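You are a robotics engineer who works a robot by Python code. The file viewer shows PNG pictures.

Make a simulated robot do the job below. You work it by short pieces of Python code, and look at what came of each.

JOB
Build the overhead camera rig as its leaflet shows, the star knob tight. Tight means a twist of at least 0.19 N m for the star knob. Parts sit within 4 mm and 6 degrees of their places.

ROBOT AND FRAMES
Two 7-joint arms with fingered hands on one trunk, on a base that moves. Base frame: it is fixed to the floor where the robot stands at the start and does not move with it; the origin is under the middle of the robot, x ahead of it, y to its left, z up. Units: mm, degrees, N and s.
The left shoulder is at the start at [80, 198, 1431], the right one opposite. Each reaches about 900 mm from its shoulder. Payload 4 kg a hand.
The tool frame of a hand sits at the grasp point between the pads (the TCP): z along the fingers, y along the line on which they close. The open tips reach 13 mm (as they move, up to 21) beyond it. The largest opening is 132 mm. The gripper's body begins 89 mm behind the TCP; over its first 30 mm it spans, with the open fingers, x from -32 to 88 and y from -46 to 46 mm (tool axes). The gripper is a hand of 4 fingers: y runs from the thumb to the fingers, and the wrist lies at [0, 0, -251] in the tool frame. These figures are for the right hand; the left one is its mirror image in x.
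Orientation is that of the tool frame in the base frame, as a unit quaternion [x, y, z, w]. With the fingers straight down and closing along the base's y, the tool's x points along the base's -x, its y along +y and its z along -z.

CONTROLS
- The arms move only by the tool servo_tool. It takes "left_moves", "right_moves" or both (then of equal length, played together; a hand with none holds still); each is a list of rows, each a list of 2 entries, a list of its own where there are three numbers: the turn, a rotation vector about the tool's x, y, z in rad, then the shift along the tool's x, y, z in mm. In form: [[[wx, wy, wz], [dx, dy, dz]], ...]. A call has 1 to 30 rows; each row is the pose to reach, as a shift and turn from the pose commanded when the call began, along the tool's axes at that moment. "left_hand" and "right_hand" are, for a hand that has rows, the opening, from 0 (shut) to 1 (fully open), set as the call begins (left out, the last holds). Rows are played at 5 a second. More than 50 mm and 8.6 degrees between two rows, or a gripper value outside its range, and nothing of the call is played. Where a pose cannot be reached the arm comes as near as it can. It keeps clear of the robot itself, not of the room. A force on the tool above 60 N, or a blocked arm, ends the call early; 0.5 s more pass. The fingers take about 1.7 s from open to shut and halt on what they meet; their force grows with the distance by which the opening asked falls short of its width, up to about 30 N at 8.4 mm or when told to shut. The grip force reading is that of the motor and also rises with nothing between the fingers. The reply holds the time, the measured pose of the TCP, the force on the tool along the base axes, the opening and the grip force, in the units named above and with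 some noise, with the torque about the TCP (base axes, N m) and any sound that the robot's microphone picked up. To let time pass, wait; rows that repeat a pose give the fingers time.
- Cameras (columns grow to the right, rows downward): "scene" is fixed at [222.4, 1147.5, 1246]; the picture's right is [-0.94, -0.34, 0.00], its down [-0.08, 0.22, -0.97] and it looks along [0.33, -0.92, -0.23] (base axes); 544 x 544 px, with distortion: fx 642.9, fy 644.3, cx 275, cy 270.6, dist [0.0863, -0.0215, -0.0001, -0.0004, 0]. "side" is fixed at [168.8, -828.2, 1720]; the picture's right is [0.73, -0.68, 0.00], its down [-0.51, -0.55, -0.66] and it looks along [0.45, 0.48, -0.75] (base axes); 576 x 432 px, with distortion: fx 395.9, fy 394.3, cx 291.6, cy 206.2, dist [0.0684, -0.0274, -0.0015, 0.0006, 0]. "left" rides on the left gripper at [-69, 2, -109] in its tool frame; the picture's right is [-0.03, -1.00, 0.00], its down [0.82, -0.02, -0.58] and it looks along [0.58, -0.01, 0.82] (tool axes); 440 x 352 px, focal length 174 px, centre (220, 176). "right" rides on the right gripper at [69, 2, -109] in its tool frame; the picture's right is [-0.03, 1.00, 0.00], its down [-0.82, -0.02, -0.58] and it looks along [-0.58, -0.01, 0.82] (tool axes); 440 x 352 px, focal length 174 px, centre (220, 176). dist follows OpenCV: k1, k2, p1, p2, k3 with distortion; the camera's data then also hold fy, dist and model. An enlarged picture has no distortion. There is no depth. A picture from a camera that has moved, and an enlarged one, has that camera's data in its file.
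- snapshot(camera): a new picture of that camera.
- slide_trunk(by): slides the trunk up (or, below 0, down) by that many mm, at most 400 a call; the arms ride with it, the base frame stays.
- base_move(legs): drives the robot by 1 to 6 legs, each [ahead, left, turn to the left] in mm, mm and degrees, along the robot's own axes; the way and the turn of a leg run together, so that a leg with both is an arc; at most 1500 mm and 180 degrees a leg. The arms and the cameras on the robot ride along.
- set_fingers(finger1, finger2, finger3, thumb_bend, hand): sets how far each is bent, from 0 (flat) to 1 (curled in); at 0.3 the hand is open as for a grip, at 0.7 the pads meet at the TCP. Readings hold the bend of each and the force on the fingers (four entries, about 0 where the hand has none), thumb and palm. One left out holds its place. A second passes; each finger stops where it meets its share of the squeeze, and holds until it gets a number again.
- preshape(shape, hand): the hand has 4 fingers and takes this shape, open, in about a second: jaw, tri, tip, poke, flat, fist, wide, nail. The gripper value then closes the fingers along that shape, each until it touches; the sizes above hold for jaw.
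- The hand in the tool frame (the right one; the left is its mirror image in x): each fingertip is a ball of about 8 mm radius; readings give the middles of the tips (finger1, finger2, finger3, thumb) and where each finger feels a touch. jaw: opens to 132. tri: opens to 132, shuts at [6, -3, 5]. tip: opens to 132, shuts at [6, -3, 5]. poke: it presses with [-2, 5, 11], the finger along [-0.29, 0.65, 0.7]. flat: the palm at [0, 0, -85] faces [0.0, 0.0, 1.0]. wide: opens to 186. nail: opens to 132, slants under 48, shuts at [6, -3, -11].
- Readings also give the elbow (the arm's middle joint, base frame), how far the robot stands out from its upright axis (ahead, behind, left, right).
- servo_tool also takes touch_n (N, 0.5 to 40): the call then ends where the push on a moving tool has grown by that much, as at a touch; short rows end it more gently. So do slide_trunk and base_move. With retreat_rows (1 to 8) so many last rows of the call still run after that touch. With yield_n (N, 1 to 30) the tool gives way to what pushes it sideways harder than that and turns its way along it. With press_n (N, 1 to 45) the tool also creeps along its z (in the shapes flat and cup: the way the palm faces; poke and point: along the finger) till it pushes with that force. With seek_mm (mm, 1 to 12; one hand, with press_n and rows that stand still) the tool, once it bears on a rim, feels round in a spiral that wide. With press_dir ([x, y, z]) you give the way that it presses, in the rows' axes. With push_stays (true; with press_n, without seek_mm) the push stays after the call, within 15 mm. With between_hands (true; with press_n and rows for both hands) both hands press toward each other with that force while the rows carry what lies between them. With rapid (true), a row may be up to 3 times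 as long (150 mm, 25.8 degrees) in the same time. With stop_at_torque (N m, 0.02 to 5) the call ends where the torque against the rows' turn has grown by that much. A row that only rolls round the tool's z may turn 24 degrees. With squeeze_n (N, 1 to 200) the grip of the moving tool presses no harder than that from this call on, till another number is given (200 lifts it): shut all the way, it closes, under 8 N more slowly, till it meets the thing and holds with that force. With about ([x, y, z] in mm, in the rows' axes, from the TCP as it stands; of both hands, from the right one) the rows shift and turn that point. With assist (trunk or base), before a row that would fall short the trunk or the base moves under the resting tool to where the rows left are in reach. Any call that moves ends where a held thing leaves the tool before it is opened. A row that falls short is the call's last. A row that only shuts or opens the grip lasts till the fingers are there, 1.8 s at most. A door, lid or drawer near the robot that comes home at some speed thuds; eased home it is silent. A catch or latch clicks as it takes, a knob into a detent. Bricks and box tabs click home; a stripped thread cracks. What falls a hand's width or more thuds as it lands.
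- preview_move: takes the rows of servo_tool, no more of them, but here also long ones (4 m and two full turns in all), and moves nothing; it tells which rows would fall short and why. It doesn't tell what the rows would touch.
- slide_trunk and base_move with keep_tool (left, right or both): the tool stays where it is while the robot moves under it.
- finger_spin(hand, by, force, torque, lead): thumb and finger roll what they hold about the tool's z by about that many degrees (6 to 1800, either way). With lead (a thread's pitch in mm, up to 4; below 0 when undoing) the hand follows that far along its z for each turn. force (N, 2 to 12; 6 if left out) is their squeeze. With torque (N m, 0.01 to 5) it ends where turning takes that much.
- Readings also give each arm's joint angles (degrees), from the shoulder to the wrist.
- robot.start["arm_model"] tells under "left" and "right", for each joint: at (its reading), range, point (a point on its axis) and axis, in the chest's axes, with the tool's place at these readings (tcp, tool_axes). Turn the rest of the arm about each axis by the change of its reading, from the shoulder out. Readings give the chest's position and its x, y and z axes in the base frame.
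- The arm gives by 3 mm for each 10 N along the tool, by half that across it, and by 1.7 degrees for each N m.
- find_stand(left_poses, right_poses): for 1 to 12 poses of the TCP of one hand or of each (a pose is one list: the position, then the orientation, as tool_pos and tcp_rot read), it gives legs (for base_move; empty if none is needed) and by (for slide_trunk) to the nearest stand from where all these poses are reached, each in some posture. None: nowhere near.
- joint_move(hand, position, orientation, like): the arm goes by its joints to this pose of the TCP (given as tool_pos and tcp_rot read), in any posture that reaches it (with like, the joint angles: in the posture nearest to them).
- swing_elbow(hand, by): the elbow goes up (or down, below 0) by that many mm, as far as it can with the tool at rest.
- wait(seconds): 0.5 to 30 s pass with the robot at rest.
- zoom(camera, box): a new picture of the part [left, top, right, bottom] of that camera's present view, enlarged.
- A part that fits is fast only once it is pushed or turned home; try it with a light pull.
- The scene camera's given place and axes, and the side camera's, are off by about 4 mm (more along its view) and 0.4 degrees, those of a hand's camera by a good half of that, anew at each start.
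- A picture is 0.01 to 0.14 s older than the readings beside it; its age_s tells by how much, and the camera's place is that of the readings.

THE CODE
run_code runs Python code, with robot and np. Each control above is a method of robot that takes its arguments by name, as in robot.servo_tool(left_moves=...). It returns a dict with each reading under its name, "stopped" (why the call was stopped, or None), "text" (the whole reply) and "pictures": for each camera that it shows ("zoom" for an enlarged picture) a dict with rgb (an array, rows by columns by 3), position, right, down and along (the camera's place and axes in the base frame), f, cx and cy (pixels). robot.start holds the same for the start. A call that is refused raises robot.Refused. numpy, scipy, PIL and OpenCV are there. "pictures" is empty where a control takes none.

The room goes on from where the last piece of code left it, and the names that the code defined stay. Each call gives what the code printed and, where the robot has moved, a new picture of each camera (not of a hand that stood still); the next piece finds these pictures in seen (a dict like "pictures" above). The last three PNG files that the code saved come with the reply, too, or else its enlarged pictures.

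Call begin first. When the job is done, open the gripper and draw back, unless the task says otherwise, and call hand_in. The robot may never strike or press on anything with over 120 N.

Request:
begin()

```text
The code runs in /workdir/runs/start0.
time: 0.0
left_tool_pos: [388.6, 12.8, 1055.8]
left_tcp_rot: [0.0, 1.0, 0.001, -0.002]
left_force: [-0.5, -0.1, 0.9]
left_moment: [0.0, -0.03, -0.01]
left_width: 131.7
left_finger_force: 0.0
left_shape: jaw
left_bend: [0.3, 0.3, 0.3, 0.3]
left_finger forces: [0.0, 0.0, 0.0, 0.1, 0.0, 0.0]
left_fingertips: [[-18.2, 74.4, 5.1], [17.9, 74.3, 4.5], [18.0, -75.0, 5.0], [-18.1, -73.4, 5.8]]
left_joint angles: [-31.0, -28.7, 77.9, 67.7, 110.0, 159.4, -129.1]
left_elbow: [139.2, 162.9, 1202.2]
right_tool_pos: [356.4, -291.1, 1010.1]
right_tcp_rot: [0.0, 1.0, 0.0, -0.001]
right_force: [-0.1, -0.4, 0.4]
right_moment: [-0.02, 0.02, 0.02]
right_width: 132.0
right_finger_force: 0.0
right_shape: jaw
right_bend: [0.3, 0.3, 0.3, 0.3]
right_finger forces: [0.1, 0.0, 0.0, 0.1, 0.2, 0.0]
right_fingertips: [[17.8, 74.0, 4.8], [-18.4, 73.8, 5.1], [-18.3, -74.2, 5.3], [17.6, -74.6, 4.5]]
right_joint angles: [18.6, -40.7, 66.9, 88.2, 63.5, -152.1, -45.1]
right_elbow: [79.0, -196.3, 1169.1]
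trunk travel left (down, up): [-840.0, 0.0]
robot x, y, heading: [-4.9, -1.5, 0.1]
stands out: [483.0, 275.0, 318.0, 374.0]
chest position: [0.9, -0.5, 1430.1]
chest axes: [[1.0, 0.0, -0.0011], [0.0, 1.0, 0.0005], [0.0011, -0.0005, 1.0]]
at 0 s; pictures: scene, right, left, side
```

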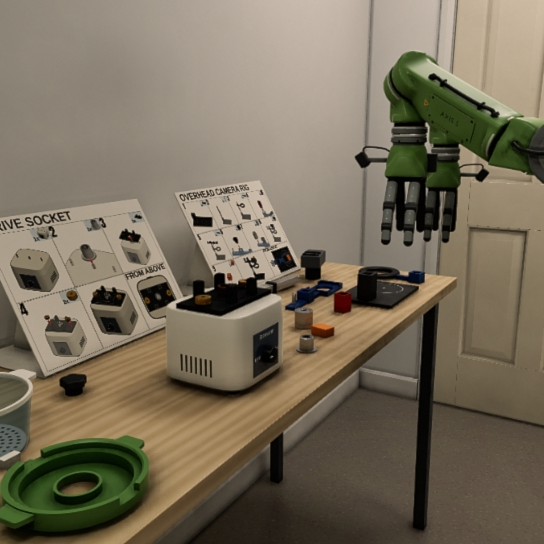

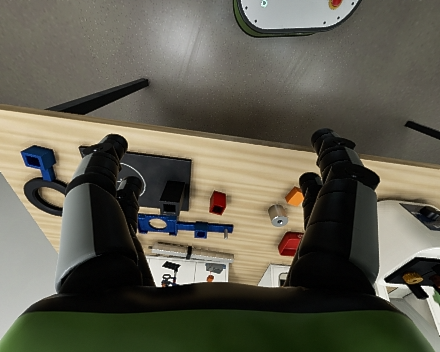

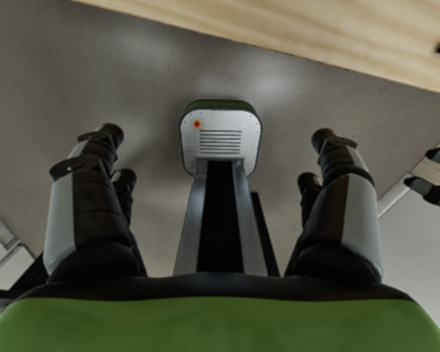

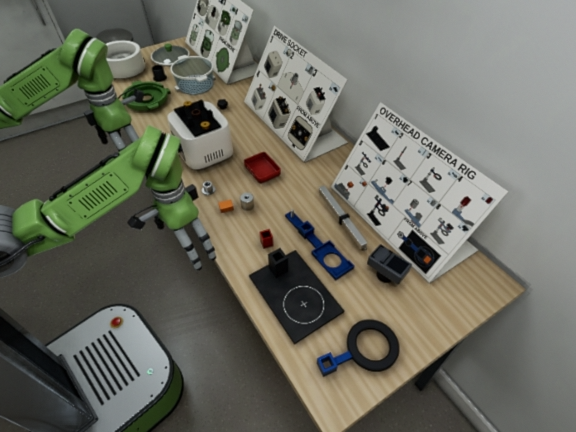

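```python
from PIL import Image
import cv2, json
print(robot.start.keys())
print(robot.start['arm_model'])
r=robot.zoom(camera='side', box=[330,90,520,290])
print(r['text'])
Image.fromarray(r['pictures']['zoom']['rgb']).save('z1.png')
print({k:v for k,v in r['pictures']['zoom'].items() if k!='rgb'}, r['pictures']['zoom']['rgb'].shape)
r=robot.zoom(camera='side', box=[190,160,430,390])
Image.fromarray(r['pictures']['zoom']['rgb']).save('z2.png')
r=robot.zoom(camera='scene', box=[165,170,310,300])
Image.fromarray(r['pictures']['zoom']['rgb']).save('z3.png')
```

```text
dict_keys(['stopped', 'text', 'time', 'left_tool_pos', 'left_tcp_rot', 'left_force', 'left_moment', 'left_width', 'left_finger_force', 'left_shape', 'left_bend', 'left_finger forces', 'left_fingertips', 'left_joint angles', 'left_elbow', 'right_tool_pos', 'right_tcp_rot', 'right_force', 'right_moment', 'right_width', 'right_finger_force', 'right_shape', 'right_bend', 'right_finger forces', 'right_fingertips', 'right_joint angles', 'right_elbow', 'trunk travel left (down, up)', 'robot x, y, heading', 'stands out', 'chest position', 'chest axes', 'pictures', 'arm_model'])
{'left': {'at': [-30.98, -28.69, 77.91, 67.65, 109.96, 159.41, -129.05], 'range': [[-107.0, 107.0], [-66.0, 124.0], [-26.0, 95.0], [2.0, 147.0], [-164.0, 164.0], [-164.0, 164.0], [-172.0, 172.0]], 'point': [[78.2, 198.3, 100.2], [78.4, 198.3, 0.1], [9.4, 239.7, -147.3], [138.7, 162.1, -229.5], [227.3, 108.9, -217.4], [385.9, 13.7, -123.4], [386.0, 13.6, -193.4]], 'axis': [[-0.0011, 0.0005, 1.0], [-0.5147, -0.8574, -0.0001], [-0.5147, -0.8574, -0.0001], [-0.5147, -0.8574, -0.0001], [-0.7643, 0.4589, -0.4531], [-0.5464, 0.6727, 0.499], [-0.0013, 0.0007, 1.0]], 'slides': [False, False, False, False, False, False, False], 'tcp': [386.2, 13.5, -374.7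], 'tool_axes': [[-1.0, -0.0002, -0.0013], [-0.0002, 1.0, -0.0007], [0.0013, -0.0007, -1.0]]}, 'right': {'at': [18.62, -40.72, 66.94, 88.2, 63.53, -152.08, -45.08], 'range': [[-107.0, 107.0], [-66.0, 124.0], [-26.0, 95.0], [2.0, 147.0], [-164.0, 164.0], [-164.0, 164.0], [-172.0, 172.0]], 'point': [[78.2, -196.7, 100.4], [78.4, -196.8, 0.3], [-25.3, -161.9, -127.1], [75.8, -195.9, -261.7], [174.1, -229.1, -254.0], [353.1, -289.3, -168.0], [353.2, -289.4, -238.0]], 'axis': [[0.0011, -0.0005, -1.0], [-0.3192, -0.9477, 0.0001], [-0.3192, -0.9477, 0.0001], [-0.3192, -0.9477, 0.0001], [0.8625, -0.2905, 0.4144], [0.6126, -0.6137, -0.4981], [0.0019, -0.0014, -1.0]], 'slides': [False, False, False, False, False, False, False], 'tcp': [353.6, -289.7, -419.4], 'tool_axes': [[-1.0, -0.0003, -0.0019], [-0.0003, 1.0, -0.0014], [0.0019, -0.0014, -1.0]]}}
2.18 times; it has an f, cx and cy of its own
{'position': array([ 168.8, -828.2, 1720. ]), 'right': array([ 0.7297, -0.6837,  0.    ]), 'down': array([-0.5146, -0.5492, -0.6584]), 'along': array([ 0.4502,  0.4805, -0.7526]), 'f': 862.4, 'cx': 2.5, 'cy': 252.2, 'age_s': 0.044} (435, 576, 3)
at 0 s; pictures: z1.png, z2.png, z3.png
```

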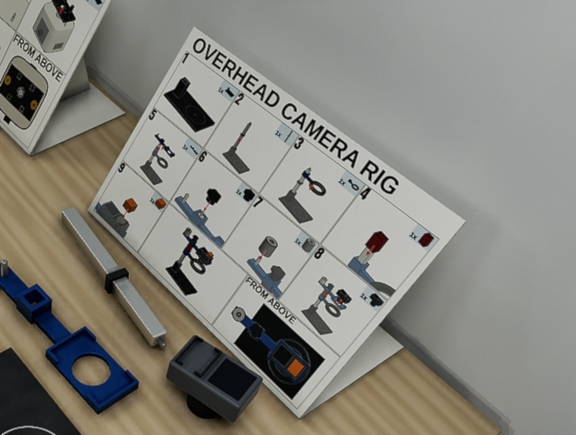

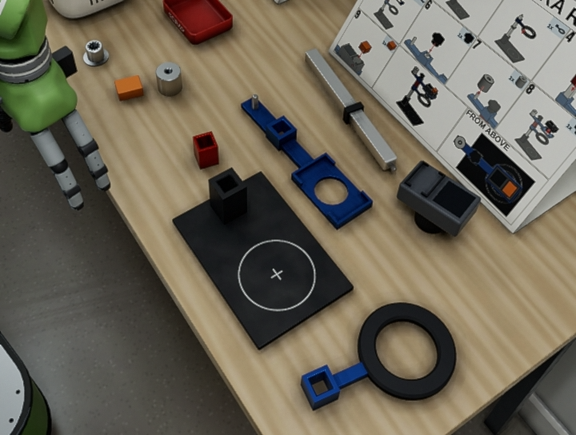

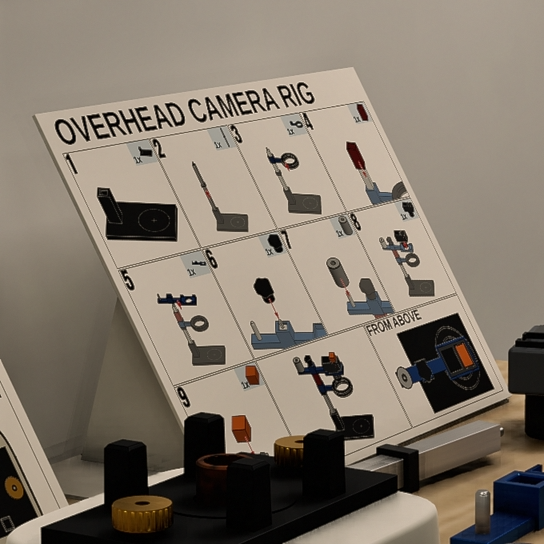

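```python
def Z(cam,box,name=None):
    r=robot.zoom(camera=cam, box=[float(b) for b in box])
    p=r['pictures']['zoom']
    if name: Image.fromarray(p['rgb']).save(name)
    return p
def rect(p, quad, W=1500,H=1000):
    M=cv2.getPerspectiveTransform(np.float32(quad),np.float32([[0,0],[W,0],[W,H],[0,H]]))
    return cv2.warpPerspective(p['rgb'],M,(W,H),flags=cv2.INTER_CUBIC)
ims=[]
for b in [[175,185,235,245],[215,180,275,240],[190,225,250,285],[240,215,300,275]]:
    c=[(b[0]+b[2])/2,(b[1]+b[3])/2]
    ims.append(Z('scene',[c[0]-40,c[1]-40,c[0]+40,c[1]+40])['rgb'])
Image.fromarray(np.vstack([np.hstack(ims[:2]),np.hstack(ims[2:])])).save('z1.png')
ims=[]
for c in [(385,145),(455,185),(370,195),(430,240)]:
    ims.append(Z('side',[c[0]-48,c[1]-36,c[0]+48,c[1]+36])['rgb'])
Image.fromarray(np.vstack([np.hstack(ims[:2]),np.hstack(ims[2:])])).save('z2.png')
```

```text
at 0 s; pictures: z1.png, z2.png
```

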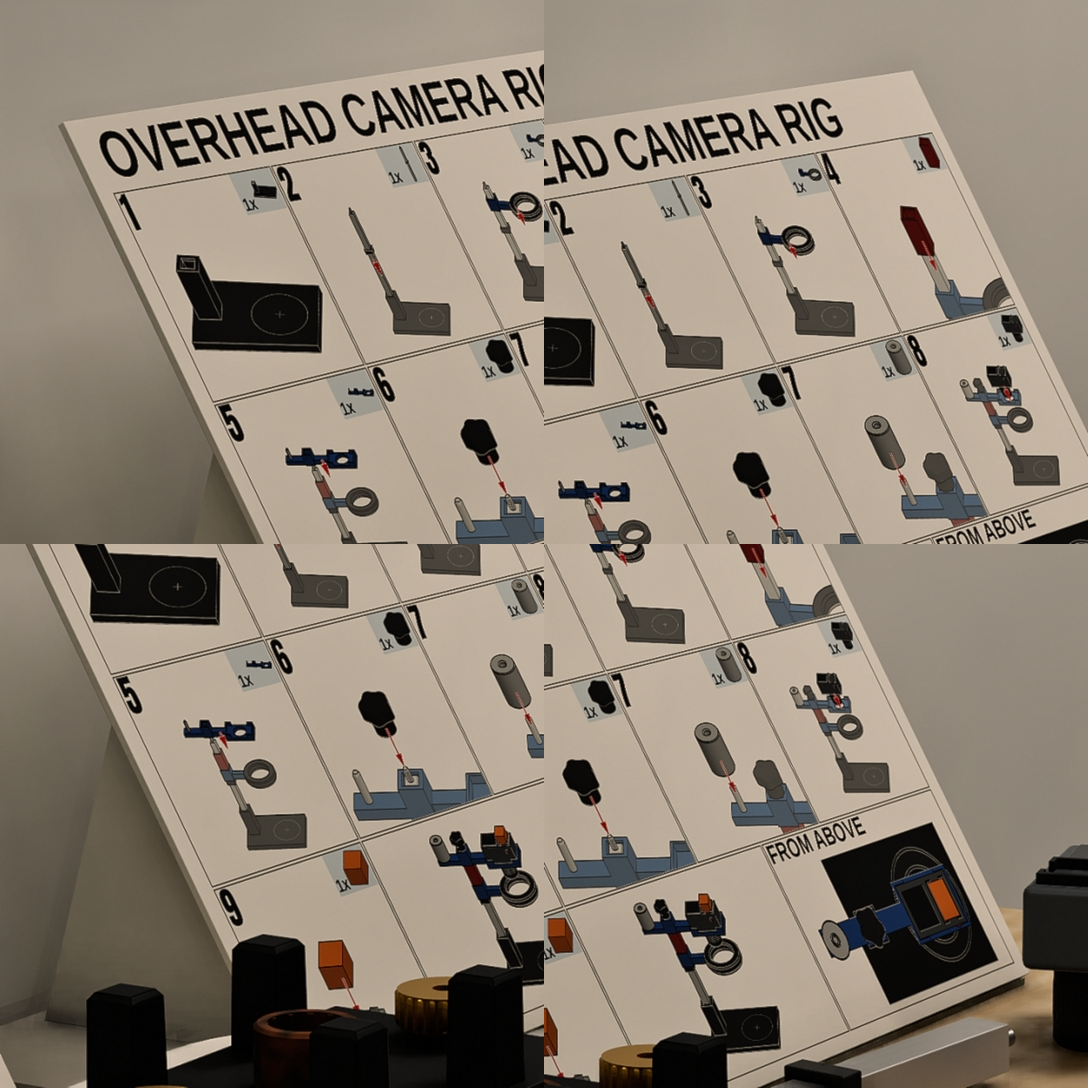

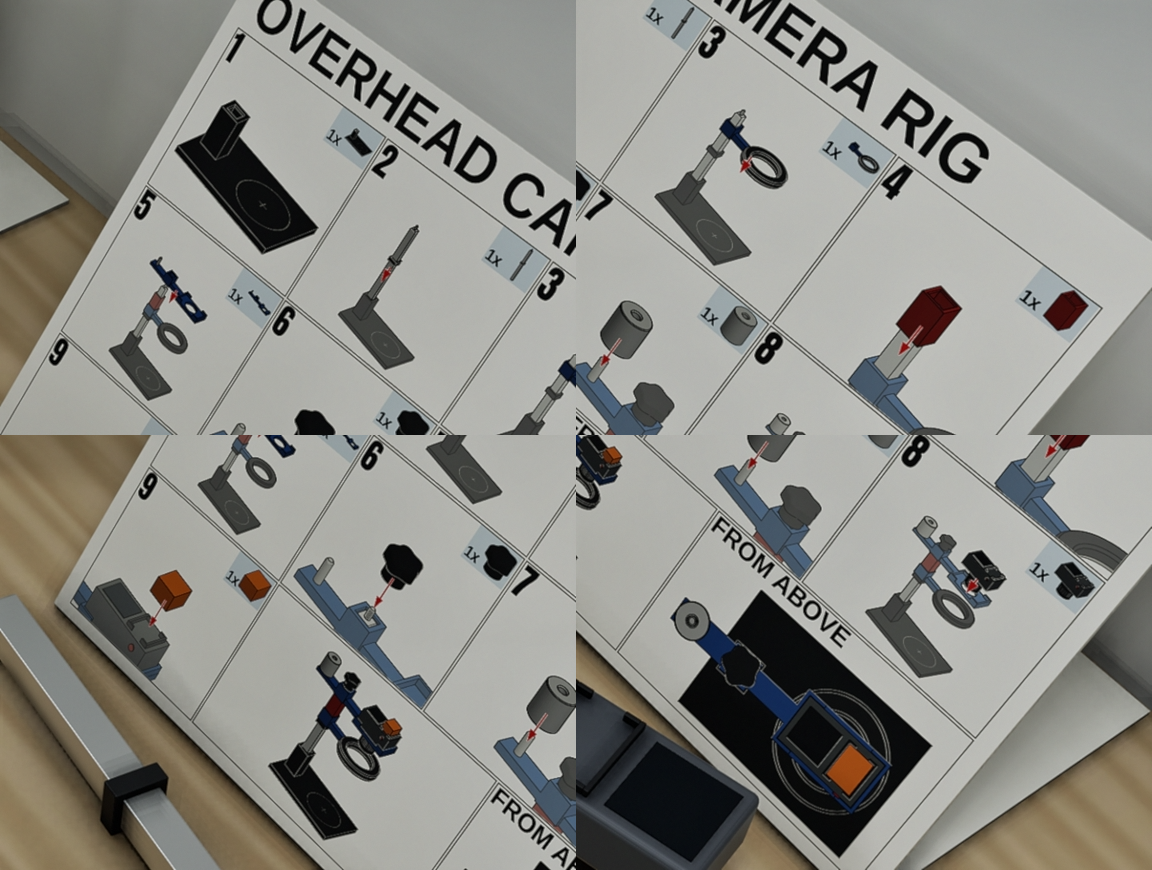

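```python
def grid(ims,n=2):
    h=max(i.shape[0] for i in ims); w=max(i.shape[1] for i in ims)
    o=[]
    for i in ims:
        a=np.zeros((h,w,3),np.uint8); a[:i.shape[0],:i.shape[1]]=i; o.append(a)
    while len(o)%n: o.append(np.zeros((h,w,3),np.uint8))
    return np.vstack([np.hstack(o[k:k+n]) for k in range(0,len(o),n)])
def save(a,name): Image.fromarray(a).save(name)
S={}
for nm,c in [('knob',(225,120)),('small',(235,195)),('col',(335,225)),('cam',(385,260))]:
    S[nm]=Z('side',[c[0]-48,c[1]-36,c[0]+48,c[1]+36])
save(grid([S[k]['rgb'] for k in S]),'z1.png')
C={}
for nm,c in [('knob',(72,383)),('small',(320,320)),('cam',(315,275)),('base',(385,285))]:
    C[nm]=Z('scene',[c[0]-45,c[1]-45,c[0]+45,c[1]+45])
save(grid([C[k]['rgb'] for k in C]),'z2.png')
p=Z('side',[60,0,360,225],'z3.png')
```

```text
at 0 s; pictures: z1.png, z2.png, z3.png
```

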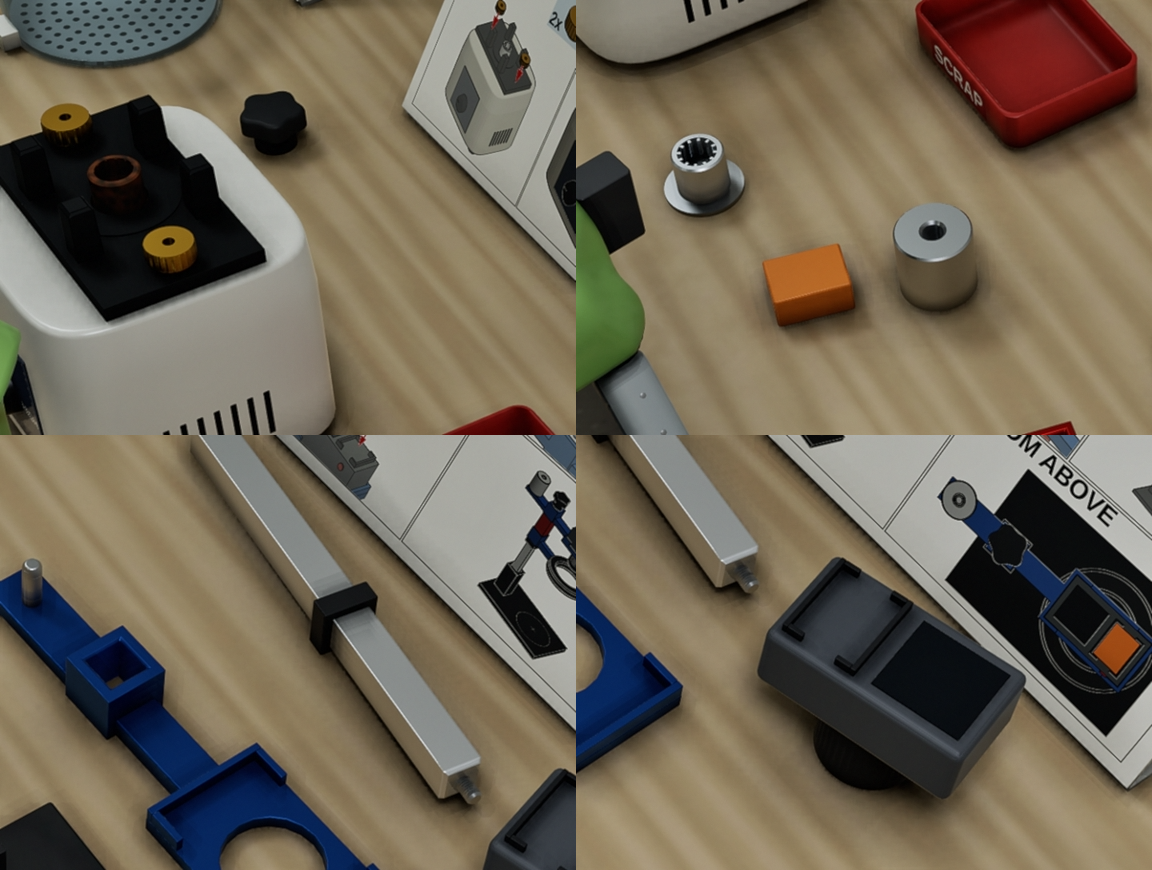

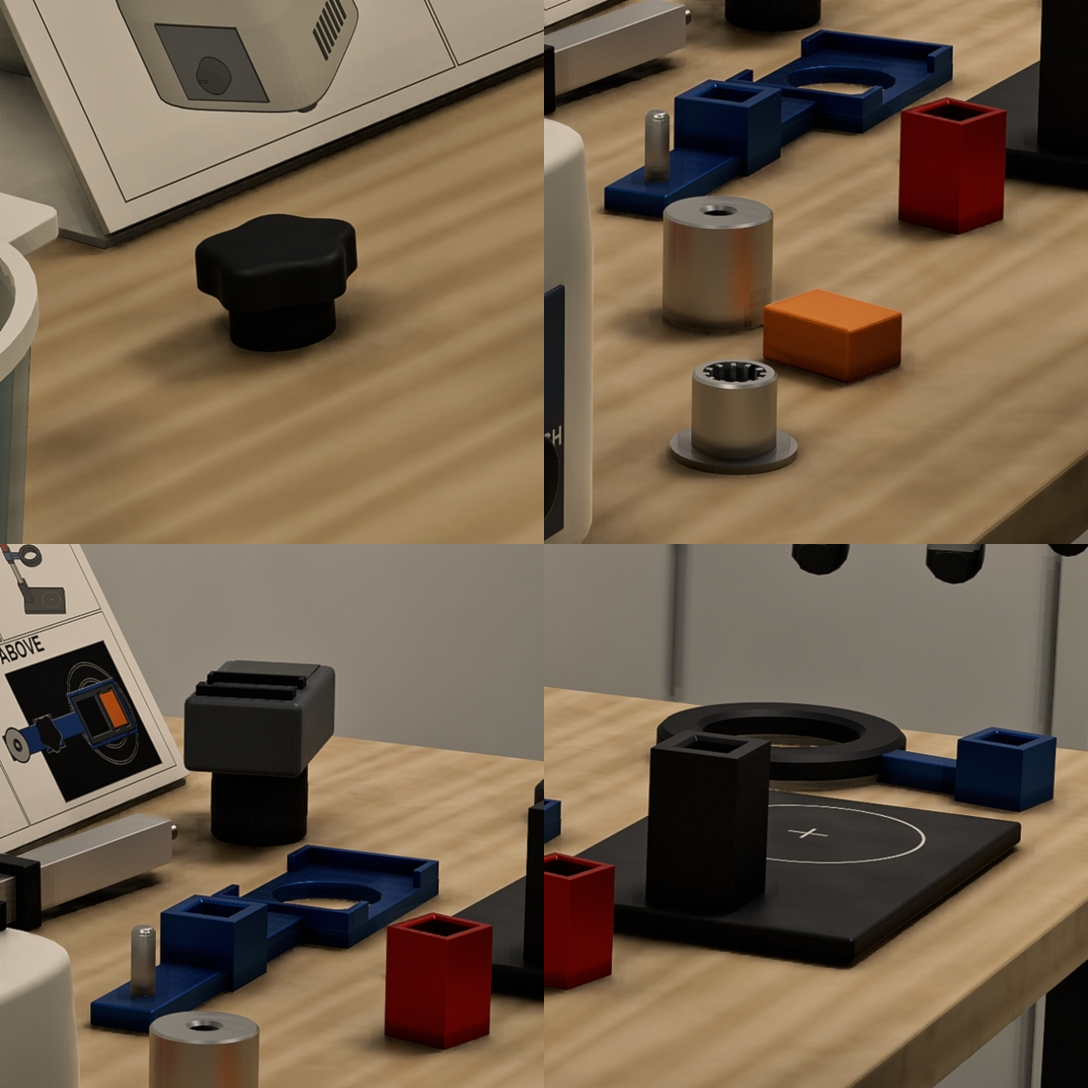

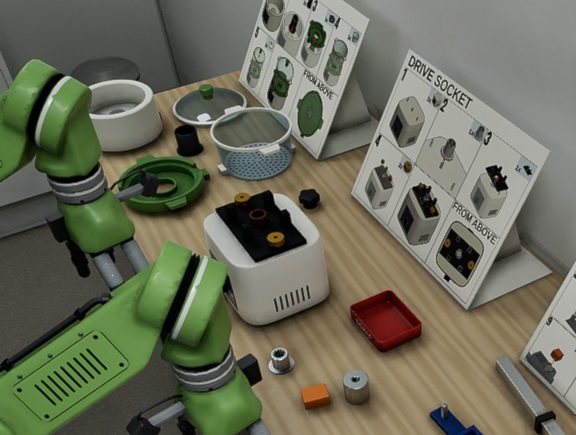

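```python
from scipy.spatial.transform import Rotation as Rot
np.set_printoptions(precision=1, suppress=True, linewidth=160)
def ray(p,u,v):
    if 'dist' in p and p['dist'] is not None:
        K=np.array([[p['f'],0,p['cx']],[0,p.get('fy',p['f']),p['cy']],[0,0,1]])
        x,y=cv2.undistortPoints(np.array([[[u,v]]],float),K,np.array(p['dist'],float))[0,0]
    else:
        x=(u-p['cx'])/p['f']; y=(v-p['cy'])/p.get('fy',p['f'])
    d=np.array(p['along'])+x*np.array(p['right'])+y*np.array(p['down'])
    return np.array(p['position'],float), d/np.linalg.norm(d)
def onz(p,u,v,z):
    o,d=ray(p,u,v); return o+d*(z-o[2])/d[2]
def tri(*obs):
    A=np.zeros((3,3)); b=np.zeros(3); rs=[ray(*o) for o in obs]
    for o,d in rs:
        M=np.eye(3)-np.outer(d,d); A+=M; b+=M@o
    X=np.linalg.solve(A,b)
    return X, np.array([np.linalg.norm(np.cross(X-o,d)) for o,d in rs])
def proj(p,X):
    X=np.array(X,float)-np.array(p['position'])
    z=X@np.array(p['along'])
    return np.array([p['cx']+p['f']*(X@np.array(p['right']))/z, p['cy']+p.get('fy',p['f'])*(X@np.array(p['down']))/z])
print('cw hole',tri((S['small'],932-576,230),(C['small'],717-544,210)))
print('coupler',tri((S['small'],697-576,152),(C['small'],734-544,373)))
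print('pin top',tri((S['col'],31,565-435),(C['small'],657-544,114)))
print('boom sock',tri((S['col'],115,661-435),(C['small'],727-544,93)))
print('knob',tri((S['knob'],273,112),(C['knob'],276,240)))
print('stud tip',tri((S['col'],474,797-435),(C['small'],688-544,16)))
print('batt',tri((S['small'],807-576,272),(C['small'],832-544,311)))
for nm,c in [('base',(295,290)),('ring',(358,347)),('red',(280,245)),('colend',(330,200))]:
    S[nm]=Z('side',[c[0]-52,c[1]-52,c[0]+52,c[1]+52] if nm=='base' else [c[0]-48,c[1]-36,c[0]+48,c[1]+36])
save(grid([S[k]['rgb'] for k in ['base','ring','red','colend']]),'z1.png')
```

```text
cw hole (array([ 622.6, -145.6,  839.1]), array([1., 1.]))
coupler (array([573.8,  -9.1, 827.1]), array([1., 1.]))
pin top (array([ 688.7, -276.4,  835.3]), array([0.9, 0.9]))
boom sock (array([ 680.5, -343.2,  828.1]), array([0.5, 0.5]))
knob (array([876.1, 316.6, 826.6]), array([2.2, 2.2]))
stud tip (array([ 750.6, -507.2,  817.3]), array([0.1, 0.1]))
batt (array([ 568.9, -108.9,  818.2]), array([0.7, 0.7]))
at 0 s; pictures: z1.png
```

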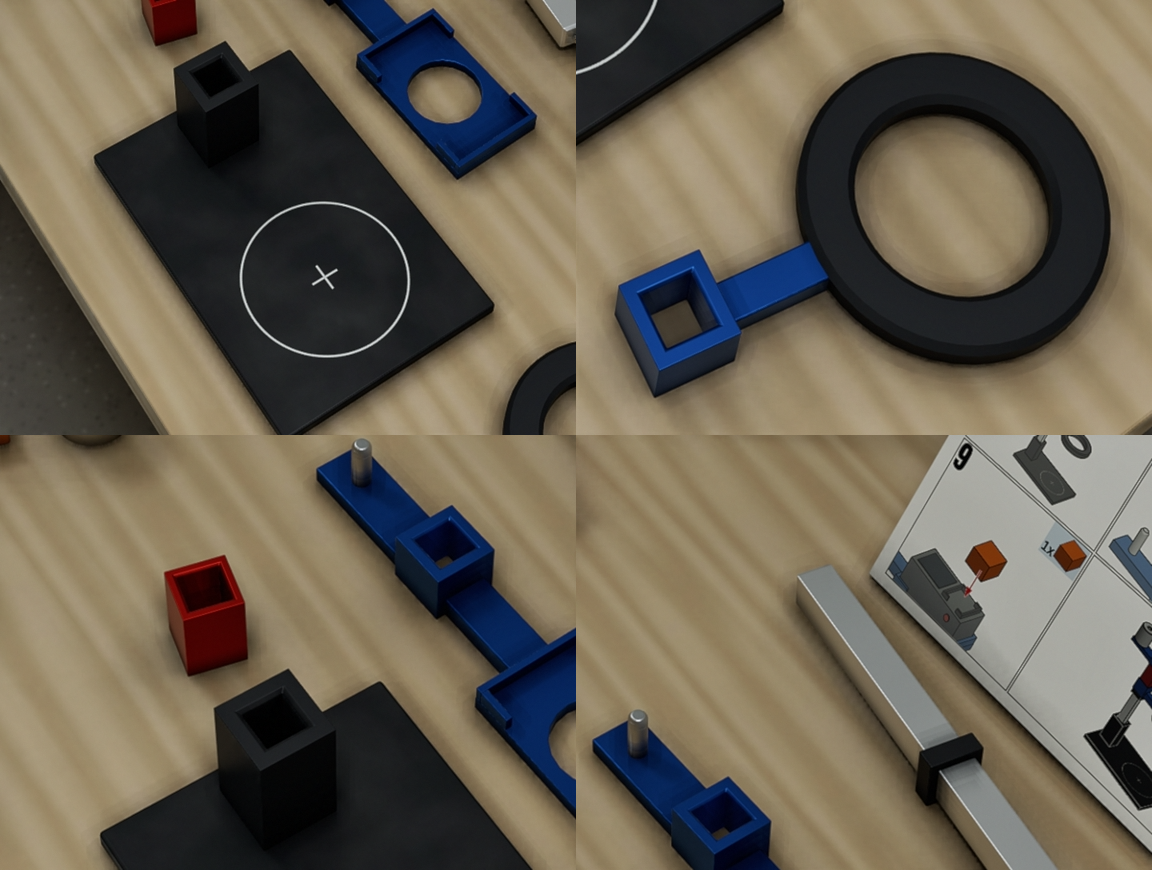

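```python
print('cross',tri((S['base'],324,277),(C['base'],807-544,832-544)))
print('plate front-left top',tri((S['base'],95,158),(C['base'],855-544,940-544)))
print('plate front-right top',tri((S['base'],279,434),(C['base'],1020-544,822-544)))
print('socket c',tri((S['red'],275,721-435),(C['base'],710-544,742-544)))
print('red c',tri((S['red'],205,581-435),(C['cam'],438,924-544)))
print('red bottom corner',tri((S['red'],189,675-435),(C['cam'],446,1048-544)))
print('ring sock',tri((S['ring'],679-576,305),(C['base'],1006-544,737-544)))
print('ring c',tri((S['ring'],953-576,197),(C['base'],782-544,724-544)))
def pts(p,L,z,off=(0,0)):
    return np.array([onz(p,u-off[0],v-off[1],z) for u,v in L])
def sides(P): return np.linalg.norm(P-np.roll(P,-1,0),axis=1)
def show(nm,P):
    d=np.roll(P,-1,0)-P
    print(nm,'c',P.mean(0),'sides',sides(P),'ang',np.degrees(np.arctan2(d[:,1],d[:,0])));
show('plate',pts(S['base'],[(95,158),(290,51),(494,305),(279,434)],810))
print(pts(S['base'],[(95,158),(290,51),(494,305),(279,434)],810))
show('sock',pts(S['red'],[(215,707),(289,670),(336,732),(261,772)],865,(0,435)))
show('red',pts(S['red'],[(164,572),(225,556),(245,596),(183,613)],840,(0,435)))
show('ringsock',pts(S['ring'],[(616,286),(699,251),(741,327),(656,365)],826,(576,0)))
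show('boomsock',pts(S['red'],[(395,539),(452,506),(494,552),(437,586)],828,(0,435)))
print(pts(S['colend'],[(798,577),(831,565)],823,(576,435)), pts(S['col'],[(445,775),(480,760)],823,(0,435)), pts(S['col'],[(313,598),(364,580),(377,600),(325,619)],828,(0,435)))
show('camtop',pts(S['cam'],[(836,556),(1026,676),(958,765),(765,638)],868,(576,435)))
print('cam corner',tri((S['cam'],836-576,556-435),(C['cam'],185,697-544)),tri((S['cam'],765-576,638-435),(C['cam'],303,705-544)))
show('batt',pts(S['small'],[(763,261),(840,243),(853,282),(775,301)],818,(576,0)))
```

```text
cross (array([ 513.4, -505.7,  809.4]), array([1.3, 1.3]))
plate front-left top (array([ 465. , -347.8,  808.7]), array([0.9, 0.9]))
plate front-right top (array([ 428. , -557.2,  809. ]), array([1.3, 1.3]))
socket c (array([ 533.8, -388.6,  874.6]), array([1.3, 1.3]))
red c (array([ 573.4, -293.5,  844.3]), array([0.1, 0.1]))
red bottom corner (array([ 563.3, -295.8,  790.6]), array([6.7, 6.7]))
ring sock (array([ 447.8, -646.3,  826.4]), array([0.8, 0.8]))
ring c (array([ 559.5, -687.5,  814.2]), array([1.5, 1.5]))
plate c [ 518.  -466.9  810. ] sides [148.1 217.5 149.2 212.3] ang [ -9.6 -99.8 168.4  79.9]
[[ 463.6 -348.7  810. ]
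 [ 609.7 -373.5  810. ]
 [ 572.5 -587.8  810. ]
 [ 426.3 -557.7  810. ]]
sock c [ 536.9 -383.6  865. ] sides [37.1 38.4 37.5 39. ] ang [ -11.5 -100.4  169.4   79. ]
red c [ 573.9 -292.   840. ] sides [29.6 25.5 29.8 25.7] ang [ -24.6 -109.8  155.9   69.7]
ringsock c [ 446.4 -646.5  826. ] sides [34.3 31.2 34.7 31.6] ang [ -20.7 -107.2  159.9   71.9]
boomsock c [ 678.  -345.5  828. ] sides [34.4 34.1 34.2 34.2] ang [ -7.  -98.8 173.2  81.5]
[[ 821.5 -257.   823. ]
 [ 840.4 -262.7  823. ]] [[ 746.8 -492.1  823. ]
 [ 765.2 -497.7  823. ]] [[ 777.6 -381.5  828. ]
 [ 804.4 -390.8  828. ]
 [ 799.4 -403.6  828. ]
 [ 772.1 -394.4  828. ]]
camtop c [ 734. -590.  868.] sides [93.9 56.1 94.1 56.2] ang [ -84.3 -173.4   95.8    6.4]
cam corner (array([ 755.7, -541.2,  872.4]), array([1.2, 1.2])) (array([ 700.6, -547.2,  871.5]), array([1.1, 1.1]))
batt c [ 568.7 -109.2  818. ] sides [39.8 28.  39.8 28.3] ang [ -25.1 -114.   155.4   65.9]
at 0 s; pictures: none, as the robot has not moved
```

```python
AM=robot.start['arm_model']
def fk(hand,q):
    m=AM[hand]; R=np.eye(3); t=np.zeros(3); P=[];A=[]
    for i in range(7):
        a=np.array(m['axis'][i]); a=a/np.linalg.norm(a); p=np.array(m['point'][i])
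        P.append(R@p+t); A.append(R@a)
        Ri=Rot.from_rotvec(a*np.radians(q[i]-m['at'][i])).as_matrix()
        t=t+R@(p-Ri@p); R=R@Ri
    return R@np.array(m['tcp'])+t, R@np.array(m['tool_axes']).T, np.array(P), np.array(A)
x,R_,P,A=fk('right',AM['right']['at'])
print(np.linalg.norm(np.diff(P,axis=0),axis=1), np.linalg.norm(x-P[-1]))
st=robot.wait(seconds=0.5); print(st['text'])
st=robot.wait(seconds=0.5); print(st['text'])
print(robot.find_stand(right_poses=[[790,-400,815,0,1,0,0],[734,-590,850,0,1,0,0],[535,-387,1100,0,1,0,0]]))
```

```text
[100.1 167.9 171.7 104.  207.5  70. ] 181.40068908358643
time: 0.5
left_tool_pos: [388.5, 12.9, 1055.8]
left_tcp_rot: [0.0, 1.0, 0.001, -0.002]
left_force: [-0.2, 0.1, -0.1]
left_mean force: [-0.15, -0.03, 0.14]
left_moment: [0.02, -0.02, 0.01]
left_width: 131.7
left_finger_force: 0.1
left_shape: jaw
left_bend: [0.3, 0.3, 0.3, 0.3]
left_finger forces: [0.1, 0.1, 0.0, 0.0, 0.0, 0.0]
left_fingertips: [[-18.2, 74.4, 5.1], [17.9, 74.3, 4.5], [18.0, -75.0, 5.0], [-18.1, -73.4, 5.8]]
left_joint angles: [-31.0, -28.7, 78.1, 67.5, 109.9, 159.5, -129.1]
left_elbow: [139.2, 162.9, 1202.2]
right_tool_pos: [356.2, -290.9, 1010.4]
right_tcp_rot: [0.0, 1.0, 0.0, -0.002]
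right_force: [0.4, -0.2, 0.0]
right_mean force: [-0.05, 0.23, -0.18]
right_moment: [-0.02, 0.01, 0.03]
right_width: 132.0
right_finger_force: 0.0
right_shape: jaw
right_bend: [0.3, 0.3, 0.3, 0.3]
right_finger forces: [0.0, 0.0, 0.0, 0.0, 0.1, 0.1]
right_fingertips: [[17.8, 74.0, 4.8], [-18.4, 73.8, 5.1], [-18.3, -74.2, 5.3], [17.6, -74.6, 4.5]]
right_joint angles: [18.6, -40.8, 67.1, 88.0, 63.7, -152.2, -44.9]
right_elbow: [79.0, -196.3, 1169.1]
trunk travel left (down, up): [-840.0, 0.0]
robot x, y, heading: [-4.9, -1.5, 0.1]
stands out: [483.0, 275.0, 318.0, 373.0]
chest position: [0.9, -0.5, 1430.1]
chest axes: [[1.0, 0.0, -0.0011], [0.0, 1.0, 0.0005], [0.0011, -0.0005, 1.0]]
time: 1.0
left_tool_pos: [388.6, 12.8, 1055.7]
left_tcp_rot: [0.0, 1.0, 0.001, -0.002]
left_force: [-0.3, 0.1, -0.8]
left_mean force: [-0.33, 0.14, 0.26]
left_moment: [0.0, 0.0, -0.02]
left_width: 131.7
left_finger_force: 0.1
left_shape: jaw
left_bend: [0.3, 0.3, 0.3, 0.3]
left_finger forces: [0.0, 0.0, 0.0, 0.1, 0.0, 0.0]
left_fingertips: [[-18.2, 74.4, 5.1], [17.9, 74.3, 4.5], [18.0, -75.0, 5.0], [-18.1, -73.4, 5.8]]
left_joint angles: [-31.0, -28.7, 78.0, 67.5, 109.9, 159.5, -129.1]
left_elbow: [139.2, 162.9, 1202.2]
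right_tool_pos: [356.2, -291.0, 1010.4]
right_tcp_rot: [0.0, 1.0, 0.0, -0.002]
right_force: [0.0, 0.8, 0.8]
right_mean force: [0.34, -0.25, -0.03]
right_moment: [-0.01, 0.01, 0.02]
right_width: 132.0
right_finger_force: 0.1
right_shape: jaw
right_bend: [0.3, 0.3, 0.3, 0.3]
right_finger forces: [0.0, 0.0, 0.0, 0.0, 0.0, 0.1]
right_fingertips: [[17.8, 74.0, 4.8], [-18.4, 73.8, 5.1], [-18.3, -74.2, 5.3], [17.6, -74.6, 4.5]]
right_joint angles: [18.6, -40.8, 67.1, 88.0, 63.7, -152.2, -45.0]
right_elbow: [79.0, -196.3, 1169.1]
trunk travel left (down, up): [-840.0, 0.0]
robot x, y, heading: [-4.9, -1.5, 0.1]
stands out: [483.0, 275.0, 318.0, 374.0]
chest position: [0.9, -0.5, 1430.1]
chest axes: [[1.0, 0.0, -0.0011], [0.0, 1.0, 0.0005], [0.0011, -0.0005, 1.0]]
{'stopped': None, 'text': 'legs: None\nby: None', 'legs': None, 'by': None, 'pictures': {}}
at 1 s; pictures: scene, side
```

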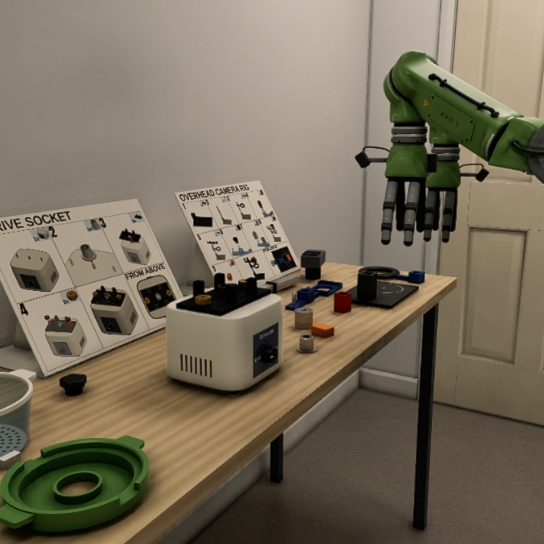

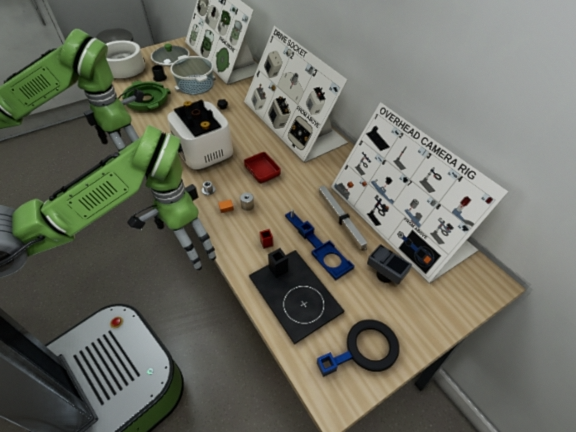

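```python
from scipy.optimize import least_squares
def Rtool(z,x):
    z=np.array(z,float); z/=np.linalg.norm(z); x=np.array(x,float); x-=z*(x@z); x/=np.linalg.norm(x)
    return np.column_stack([x,np.cross(z,x),z])
def hd(a): return np.array([np.cos(np.radians(a)),np.sin(np.radians(a)),0.])
def Rdown(xh): return Rtool([0,0,-1],hd(xh))   # heading of tool x
def Rz(a): return Rot.from_euler('z',a,degrees=True).as_matrix()
def rv(ax,a): 
    ax=np.array(ax,float); return Rot.from_rotvec(ax/np.linalg.norm(ax)*np.radians(a)).as_matrix()
def ik(hand,p,R,chest,q0,iters=80,margin=2):
    # chest=(x,y,z,heading)
    Rc=Rz(chest[3]); pc=Rc.T@(np.array(p,float)-np.array(chest[:3])); Rt=Rc.T@R
    lim=np.array(AM[hand]['range']); q=np.array(q0,float)
    for k in range(iters):
        x,Rx,P,A=fk(hand,q)
        e=np.r_[pc-x,300*Rot.from_matrix(Rt@Rx.T).as_rotvec()]
        if np.linalg.norm(e)<0.3: break
        J=np.vstack([np.cross(A,x-P).T,300*A.T])
        act=np.ones(7,bool)
        for _ in range(3):
            Ja=J*act
            dq=np.degrees(Ja.T@np.linalg.solve(Ja@Ja.T+100*np.eye(6),e))
            bad=((q<=lim[:,0]+margin+1e-6)&(dq<0))|((q>=lim[:,1]-margin-1e-6)&(dq>0))
            if not bad.any(): break
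            act&=~bad
        m=np.abs(dq).max()
        if m>15: dq*=15/m
        q=np.clip(q+dq,lim[:,0]+margin,lim[:,1]-margin)
    return q,np.linalg.norm(e)
q0=AM['right']['at']
for z in [820,950,1000,1050,1080,1110,1140,1170]:
    s=''
    for r in range(250,701,50):
        q,e=ik('right',[80+r,-198,z],Rdown(180),(0,0,1430,0),q0)
        s+=' %5.0f'%e
    print(z,s)
```

```text
820      0     0     0     0     0     0    12    50    89   128
950      0     0     0     0     0     0     0     0    42    84
1000      0     0     0     0     0     0     0     0    29    72
1050      0     0     0     0     0     0     0     0    18    61
1080      0     0     0     0     0     0     0     0    12    56
1110     18    20    14     0     0     0     0     0     8    52
1140     40    42    36    17     0     0     0     0     5    51
1170     62    63    58    38     4     0     0     0     4    53
at 1 s; pictures: none, as the robot has not moved
```

```python
ST=[st]
def upd(r):
    if 'right_tool_pos' in r: ST[0]=r
    return r
def pose(h='right'):
    s=ST[0]; return np.array(s[h+'_tool_pos'],float), Rot.from_quat(s[h+'_tcp_rot']).as_matrix()
def chest():
    s=ST[0]; c=s['chest position']; ax=s['chest axes'][0]
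    return (c[0],c[1],c[2],np.degrees(np.arctan2(ax[1],ax[0])))
def brief(r=None,h='right'):
    r=r or ST[0]
    p=np.array(r[h+'_tool_pos']); R=Rot.from_quat(r[h+'_tcp_rot']).as_matrix()
    print('t',r['time'],h,'p',p,'x',np.round(R[:,0],3).tolist(),'z',np.round(R[:,2],3).tolist(),'F',r.get(h+'_mean force',r[h+'_force']),'M',r[h+'_moment'],'w',r[h+'_width'],'g',r[h+'_finger_force'],'stop:',r['stopped'])
    for l in r['text'].split('\n'):
        k=l.split(':')[0]
        if not (k.startswith('left_') or k.startswith('right_') or k in('time','trunk travel left (down, up)','robot x, y, heading','stands out','chest position','chest axes')): print('   >>',l)
def mkrows(h,way,step=35,deg=7,p0=None,R0=None):
    if p0 is None: p0,R0=pose(h)
    out=[]; pa,Ra=p0,R0
    for p,R in way:
        p=np.array(p,float); R=Ra if R is None else R
        w=Rot.from_matrix(Ra.T@R).as_rotvec()
        n=max(1,int(np.ceil(max(np.linalg.norm(p-pa)/step,np.degrees(np.linalg.norm(w))/deg))))
        for k in range(1,n+1):
            out.append((pa+(p-pa)*k/n, Ra@Rot.from_rotvec(w*k/n).as_matrix()))
        pa,Ra=p,R
    return out
def rel(L,p0,R0): return [[Rot.from_matrix(R0.T@R).as_rotvec().tolist(),(R0.T@(p-p0)).tolist()] for p,R in L]
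def path(way,h='right',step=30,deg=6,hold=0,quiet=False,**kw):
    L=mkrows(h,way,step,deg); L+= [L[-1]]*hold
    while L:
        p0,R0=pose(h); part,L=L[:30],L[30:]
        r=upd(robot.servo_tool(**{h+'_moves':rel(part,p0,R0)},**kw))
        if r['stopped']: break
    if not quiet or r['stopped']: brief(r,h)
    return r
def go(p,R=None,h='right',**kw): return path([(p,R)],h,**kw)
def by(d,h='right',**kw):
    p0,R0=pose(h); return go(p0+np.array(d,float),R0,h,**kw)
def prev(way,h='right'):
    p0,R0=pose(h); L=mkrows(h,way,80,20)
    print(robot.preview_move(**{h+'_moves':rel(L,p0,R0)})['text'])
def W(s=0.5): return upd(robot.wait(seconds=s))
def snap(c='right'):
    r=robot.snapshot(camera=c); return r['pictures'][c]
go([330,260,1060],Rdown(180),'left')
prev([([470,-480,1010],Rdown(170))])
go([470,-480,1010],Rdown(170))
```

```text
t 2.9 left p [ 339.6  223.3 1057.6] x [-1.0, 0.0, -0.0] z [0.0, -0.004, -1.0] F [0.9, -0.6, -0.4] M [0.02, 0.05, 0.04] w 131.7 g 0.0 stop: None
   >> left hand out of reach, approached as far as the arm can: row 8 (row 8: the arm would meet the robot's body; short by 11.0 mm and 0.0 degrees)
   >> left joints allow a turn about the tool's z of: [10.0, -340.0]
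every row is in reach
right fingertips at the last pose, as now bent (base frame): [[465.0, -404.0, 1006.0], [500.0, -410.0, 1006.0], [474.0, -556.0, 1006.0], [439.0, -549.0, 1006.0]]
t 5.6 right p [ 469.9 -479.8 1011.6] x [-0.985, 0.173, 0.0] z [0.0, 0.0, -1.0] F [-0.2, -0.2, 0.6] M [0.01, 0.0, -0.01] w 132.0 g 0.1 stop: None
   >> right joints allow a turn about the tool's z of: [250.0, -120.0]
at 6 s; pictures: scene, right, left, side
```

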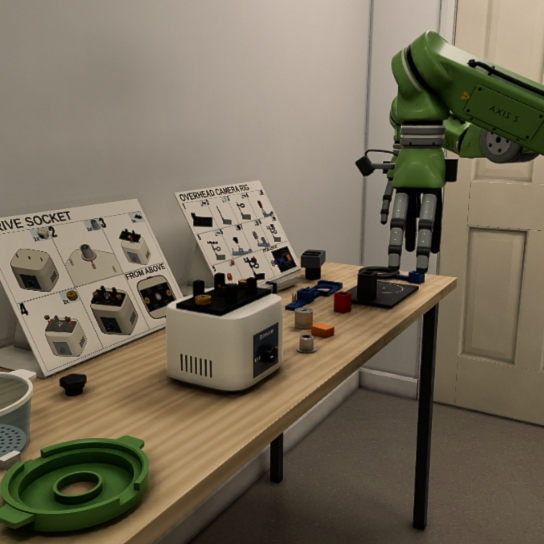

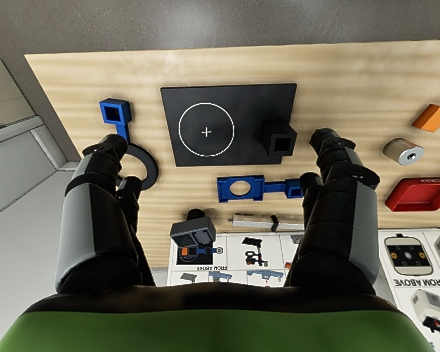

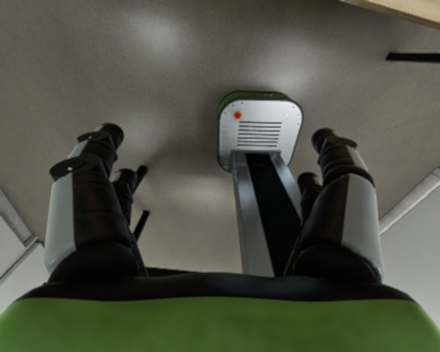

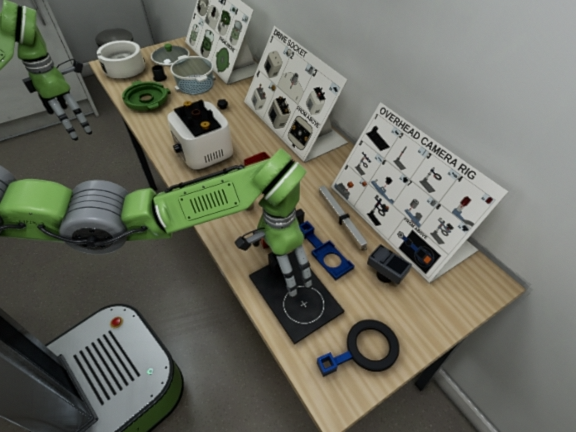

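```python
SZ={'right':(440,352),'left':(440,352),'side':(576,432),'scene':(544,544)}
def zat(cam,X,mag=4,base=None):
    b=base or snap(cam)
    u,v=proj(b,X); w,h=SZ[cam]; a=w/mag/2; c=h/mag/2
    u=np.clip(u,a,w-a); v=np.clip(v,c,h-c)
    p=Z(cam,[u-a,v-c,u+a,v+c])
    if cam in('left','right'): p['tool']=pose(cam)
    return p
cross=np.array([513.4,-505.7,809.4])
CAL=[]
poses=[([470,-480,1010],Rdown(170)),([470,-490,940],Rdown(170)),([490,-470,940],Rdown(120)),([500,-490,950],Rdown(70)),([480,-520,950],Rdown(215)),([500,-520,950],Rdown(260)),([430,-490,960],rv([0,1,0],-20)@Rdown(180)),([500,-490,970],rv([0,1,0],15)@Rdown(180))]
for p_,R_ in poses:
    go(p_,R_,quiet=True); W(0.5); brief()
    CAL.append(zat('right',cross,3.2))
save(grid([c['rgb'] for c in CAL],3),'z1.png')
print({k:v for k,v in CAL[0].items() if k!='rgb'})
```

```text
t 6.9 right p [ 468.8 -479.1 1009.5] x [-0.985, 0.173, 0.0] z [0.0, 0.002, -1.0] F [-0.15, -0.33, 0.05] M [0.0, 0.01, -0.01] w 132.0 g 0.1 stop: None
t 8.5 right p [ 470.6 -491.   941.3] x [-0.985, 0.171, 0.0] z [0.0, 0.0, -1.0] F [-0.27, 0.16, -0.38] M [-0.02, 0.0, 0.02] w 132.0 g 0.0 stop: None
t 11.8 right p [ 490.  -470.5  939.6] x [-0.496, 0.868, -0.002] z [0.002, -0.001, -1.0] F [0.41, 0.2, -0.13] M [0.04, 0.0, -0.03] w 132.0 g 0.1 stop: None
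t 14.5 right p [ 501.2 -489.9  949.1] x [0.339, 0.941, -0.0] z [0.007, -0.003, -1.0] F [-0.1, 0.07, -0.15] M [0.0, 0.0, 0.0] w 132.0 g 0.0 stop: None
t 20.4 right p [ 480.2 -518.4  950. ] x [-0.82, -0.572, 0.008] z [-0.011, 0.001, -1.0] F [-0.18, -0.25, -0.05] M [-0.02, 0.01, -0.04] w 132.0 g 0.1 stop: None
t 22.9 right p [ 498.  -521.4  949.4] x [-0.176, -0.984, -0.003] z [0.006, 0.002, -1.0] F [-0.36, 0.36, -0.1] M [0.02, 0.01, 0.04] w 132.0 g 0.0 stop: None
t 26.8 right p [ 430.1 -489.4  962. ] x [-0.939, -0.004, -0.344] z [0.344, 0.003, -0.939] F [0.08, -0.17, 0.21] M [-0.02, -0.01, 0.0] w 132.0 g 0.1 stop: None
t 29.0 right p [ 501.5 -490.5  969.1] x [-0.965, 0.004, 0.264] z [-0.264, -0.003, -0.965] F [0.04, -0.13, -0.12] M [0.03, 0.03, 0.01] w 132.0 g 0.1 stop: None
{'position': array([ 402.8, -467.2, 1117.9]), 'right': array([0.2, 1. , 0. ]), 'down': array([ 0.8, -0.2,  0.6]), 'along': array([ 0.6, -0.1, -0.8]), 'f': 556.4, 'cx': 248.3, 'cy': 322.2, 'age_s': 0.02, 'tool': (array([ 468.8, -479.1, 1009.5]), array([[-1. ,  0.2,  0. ],
       [ 0.2,  1. ,  0. ],
       [ 0. ,  0. , -1. ]]))}
at 29 s; pictures: scene, right, side, z1.png
```

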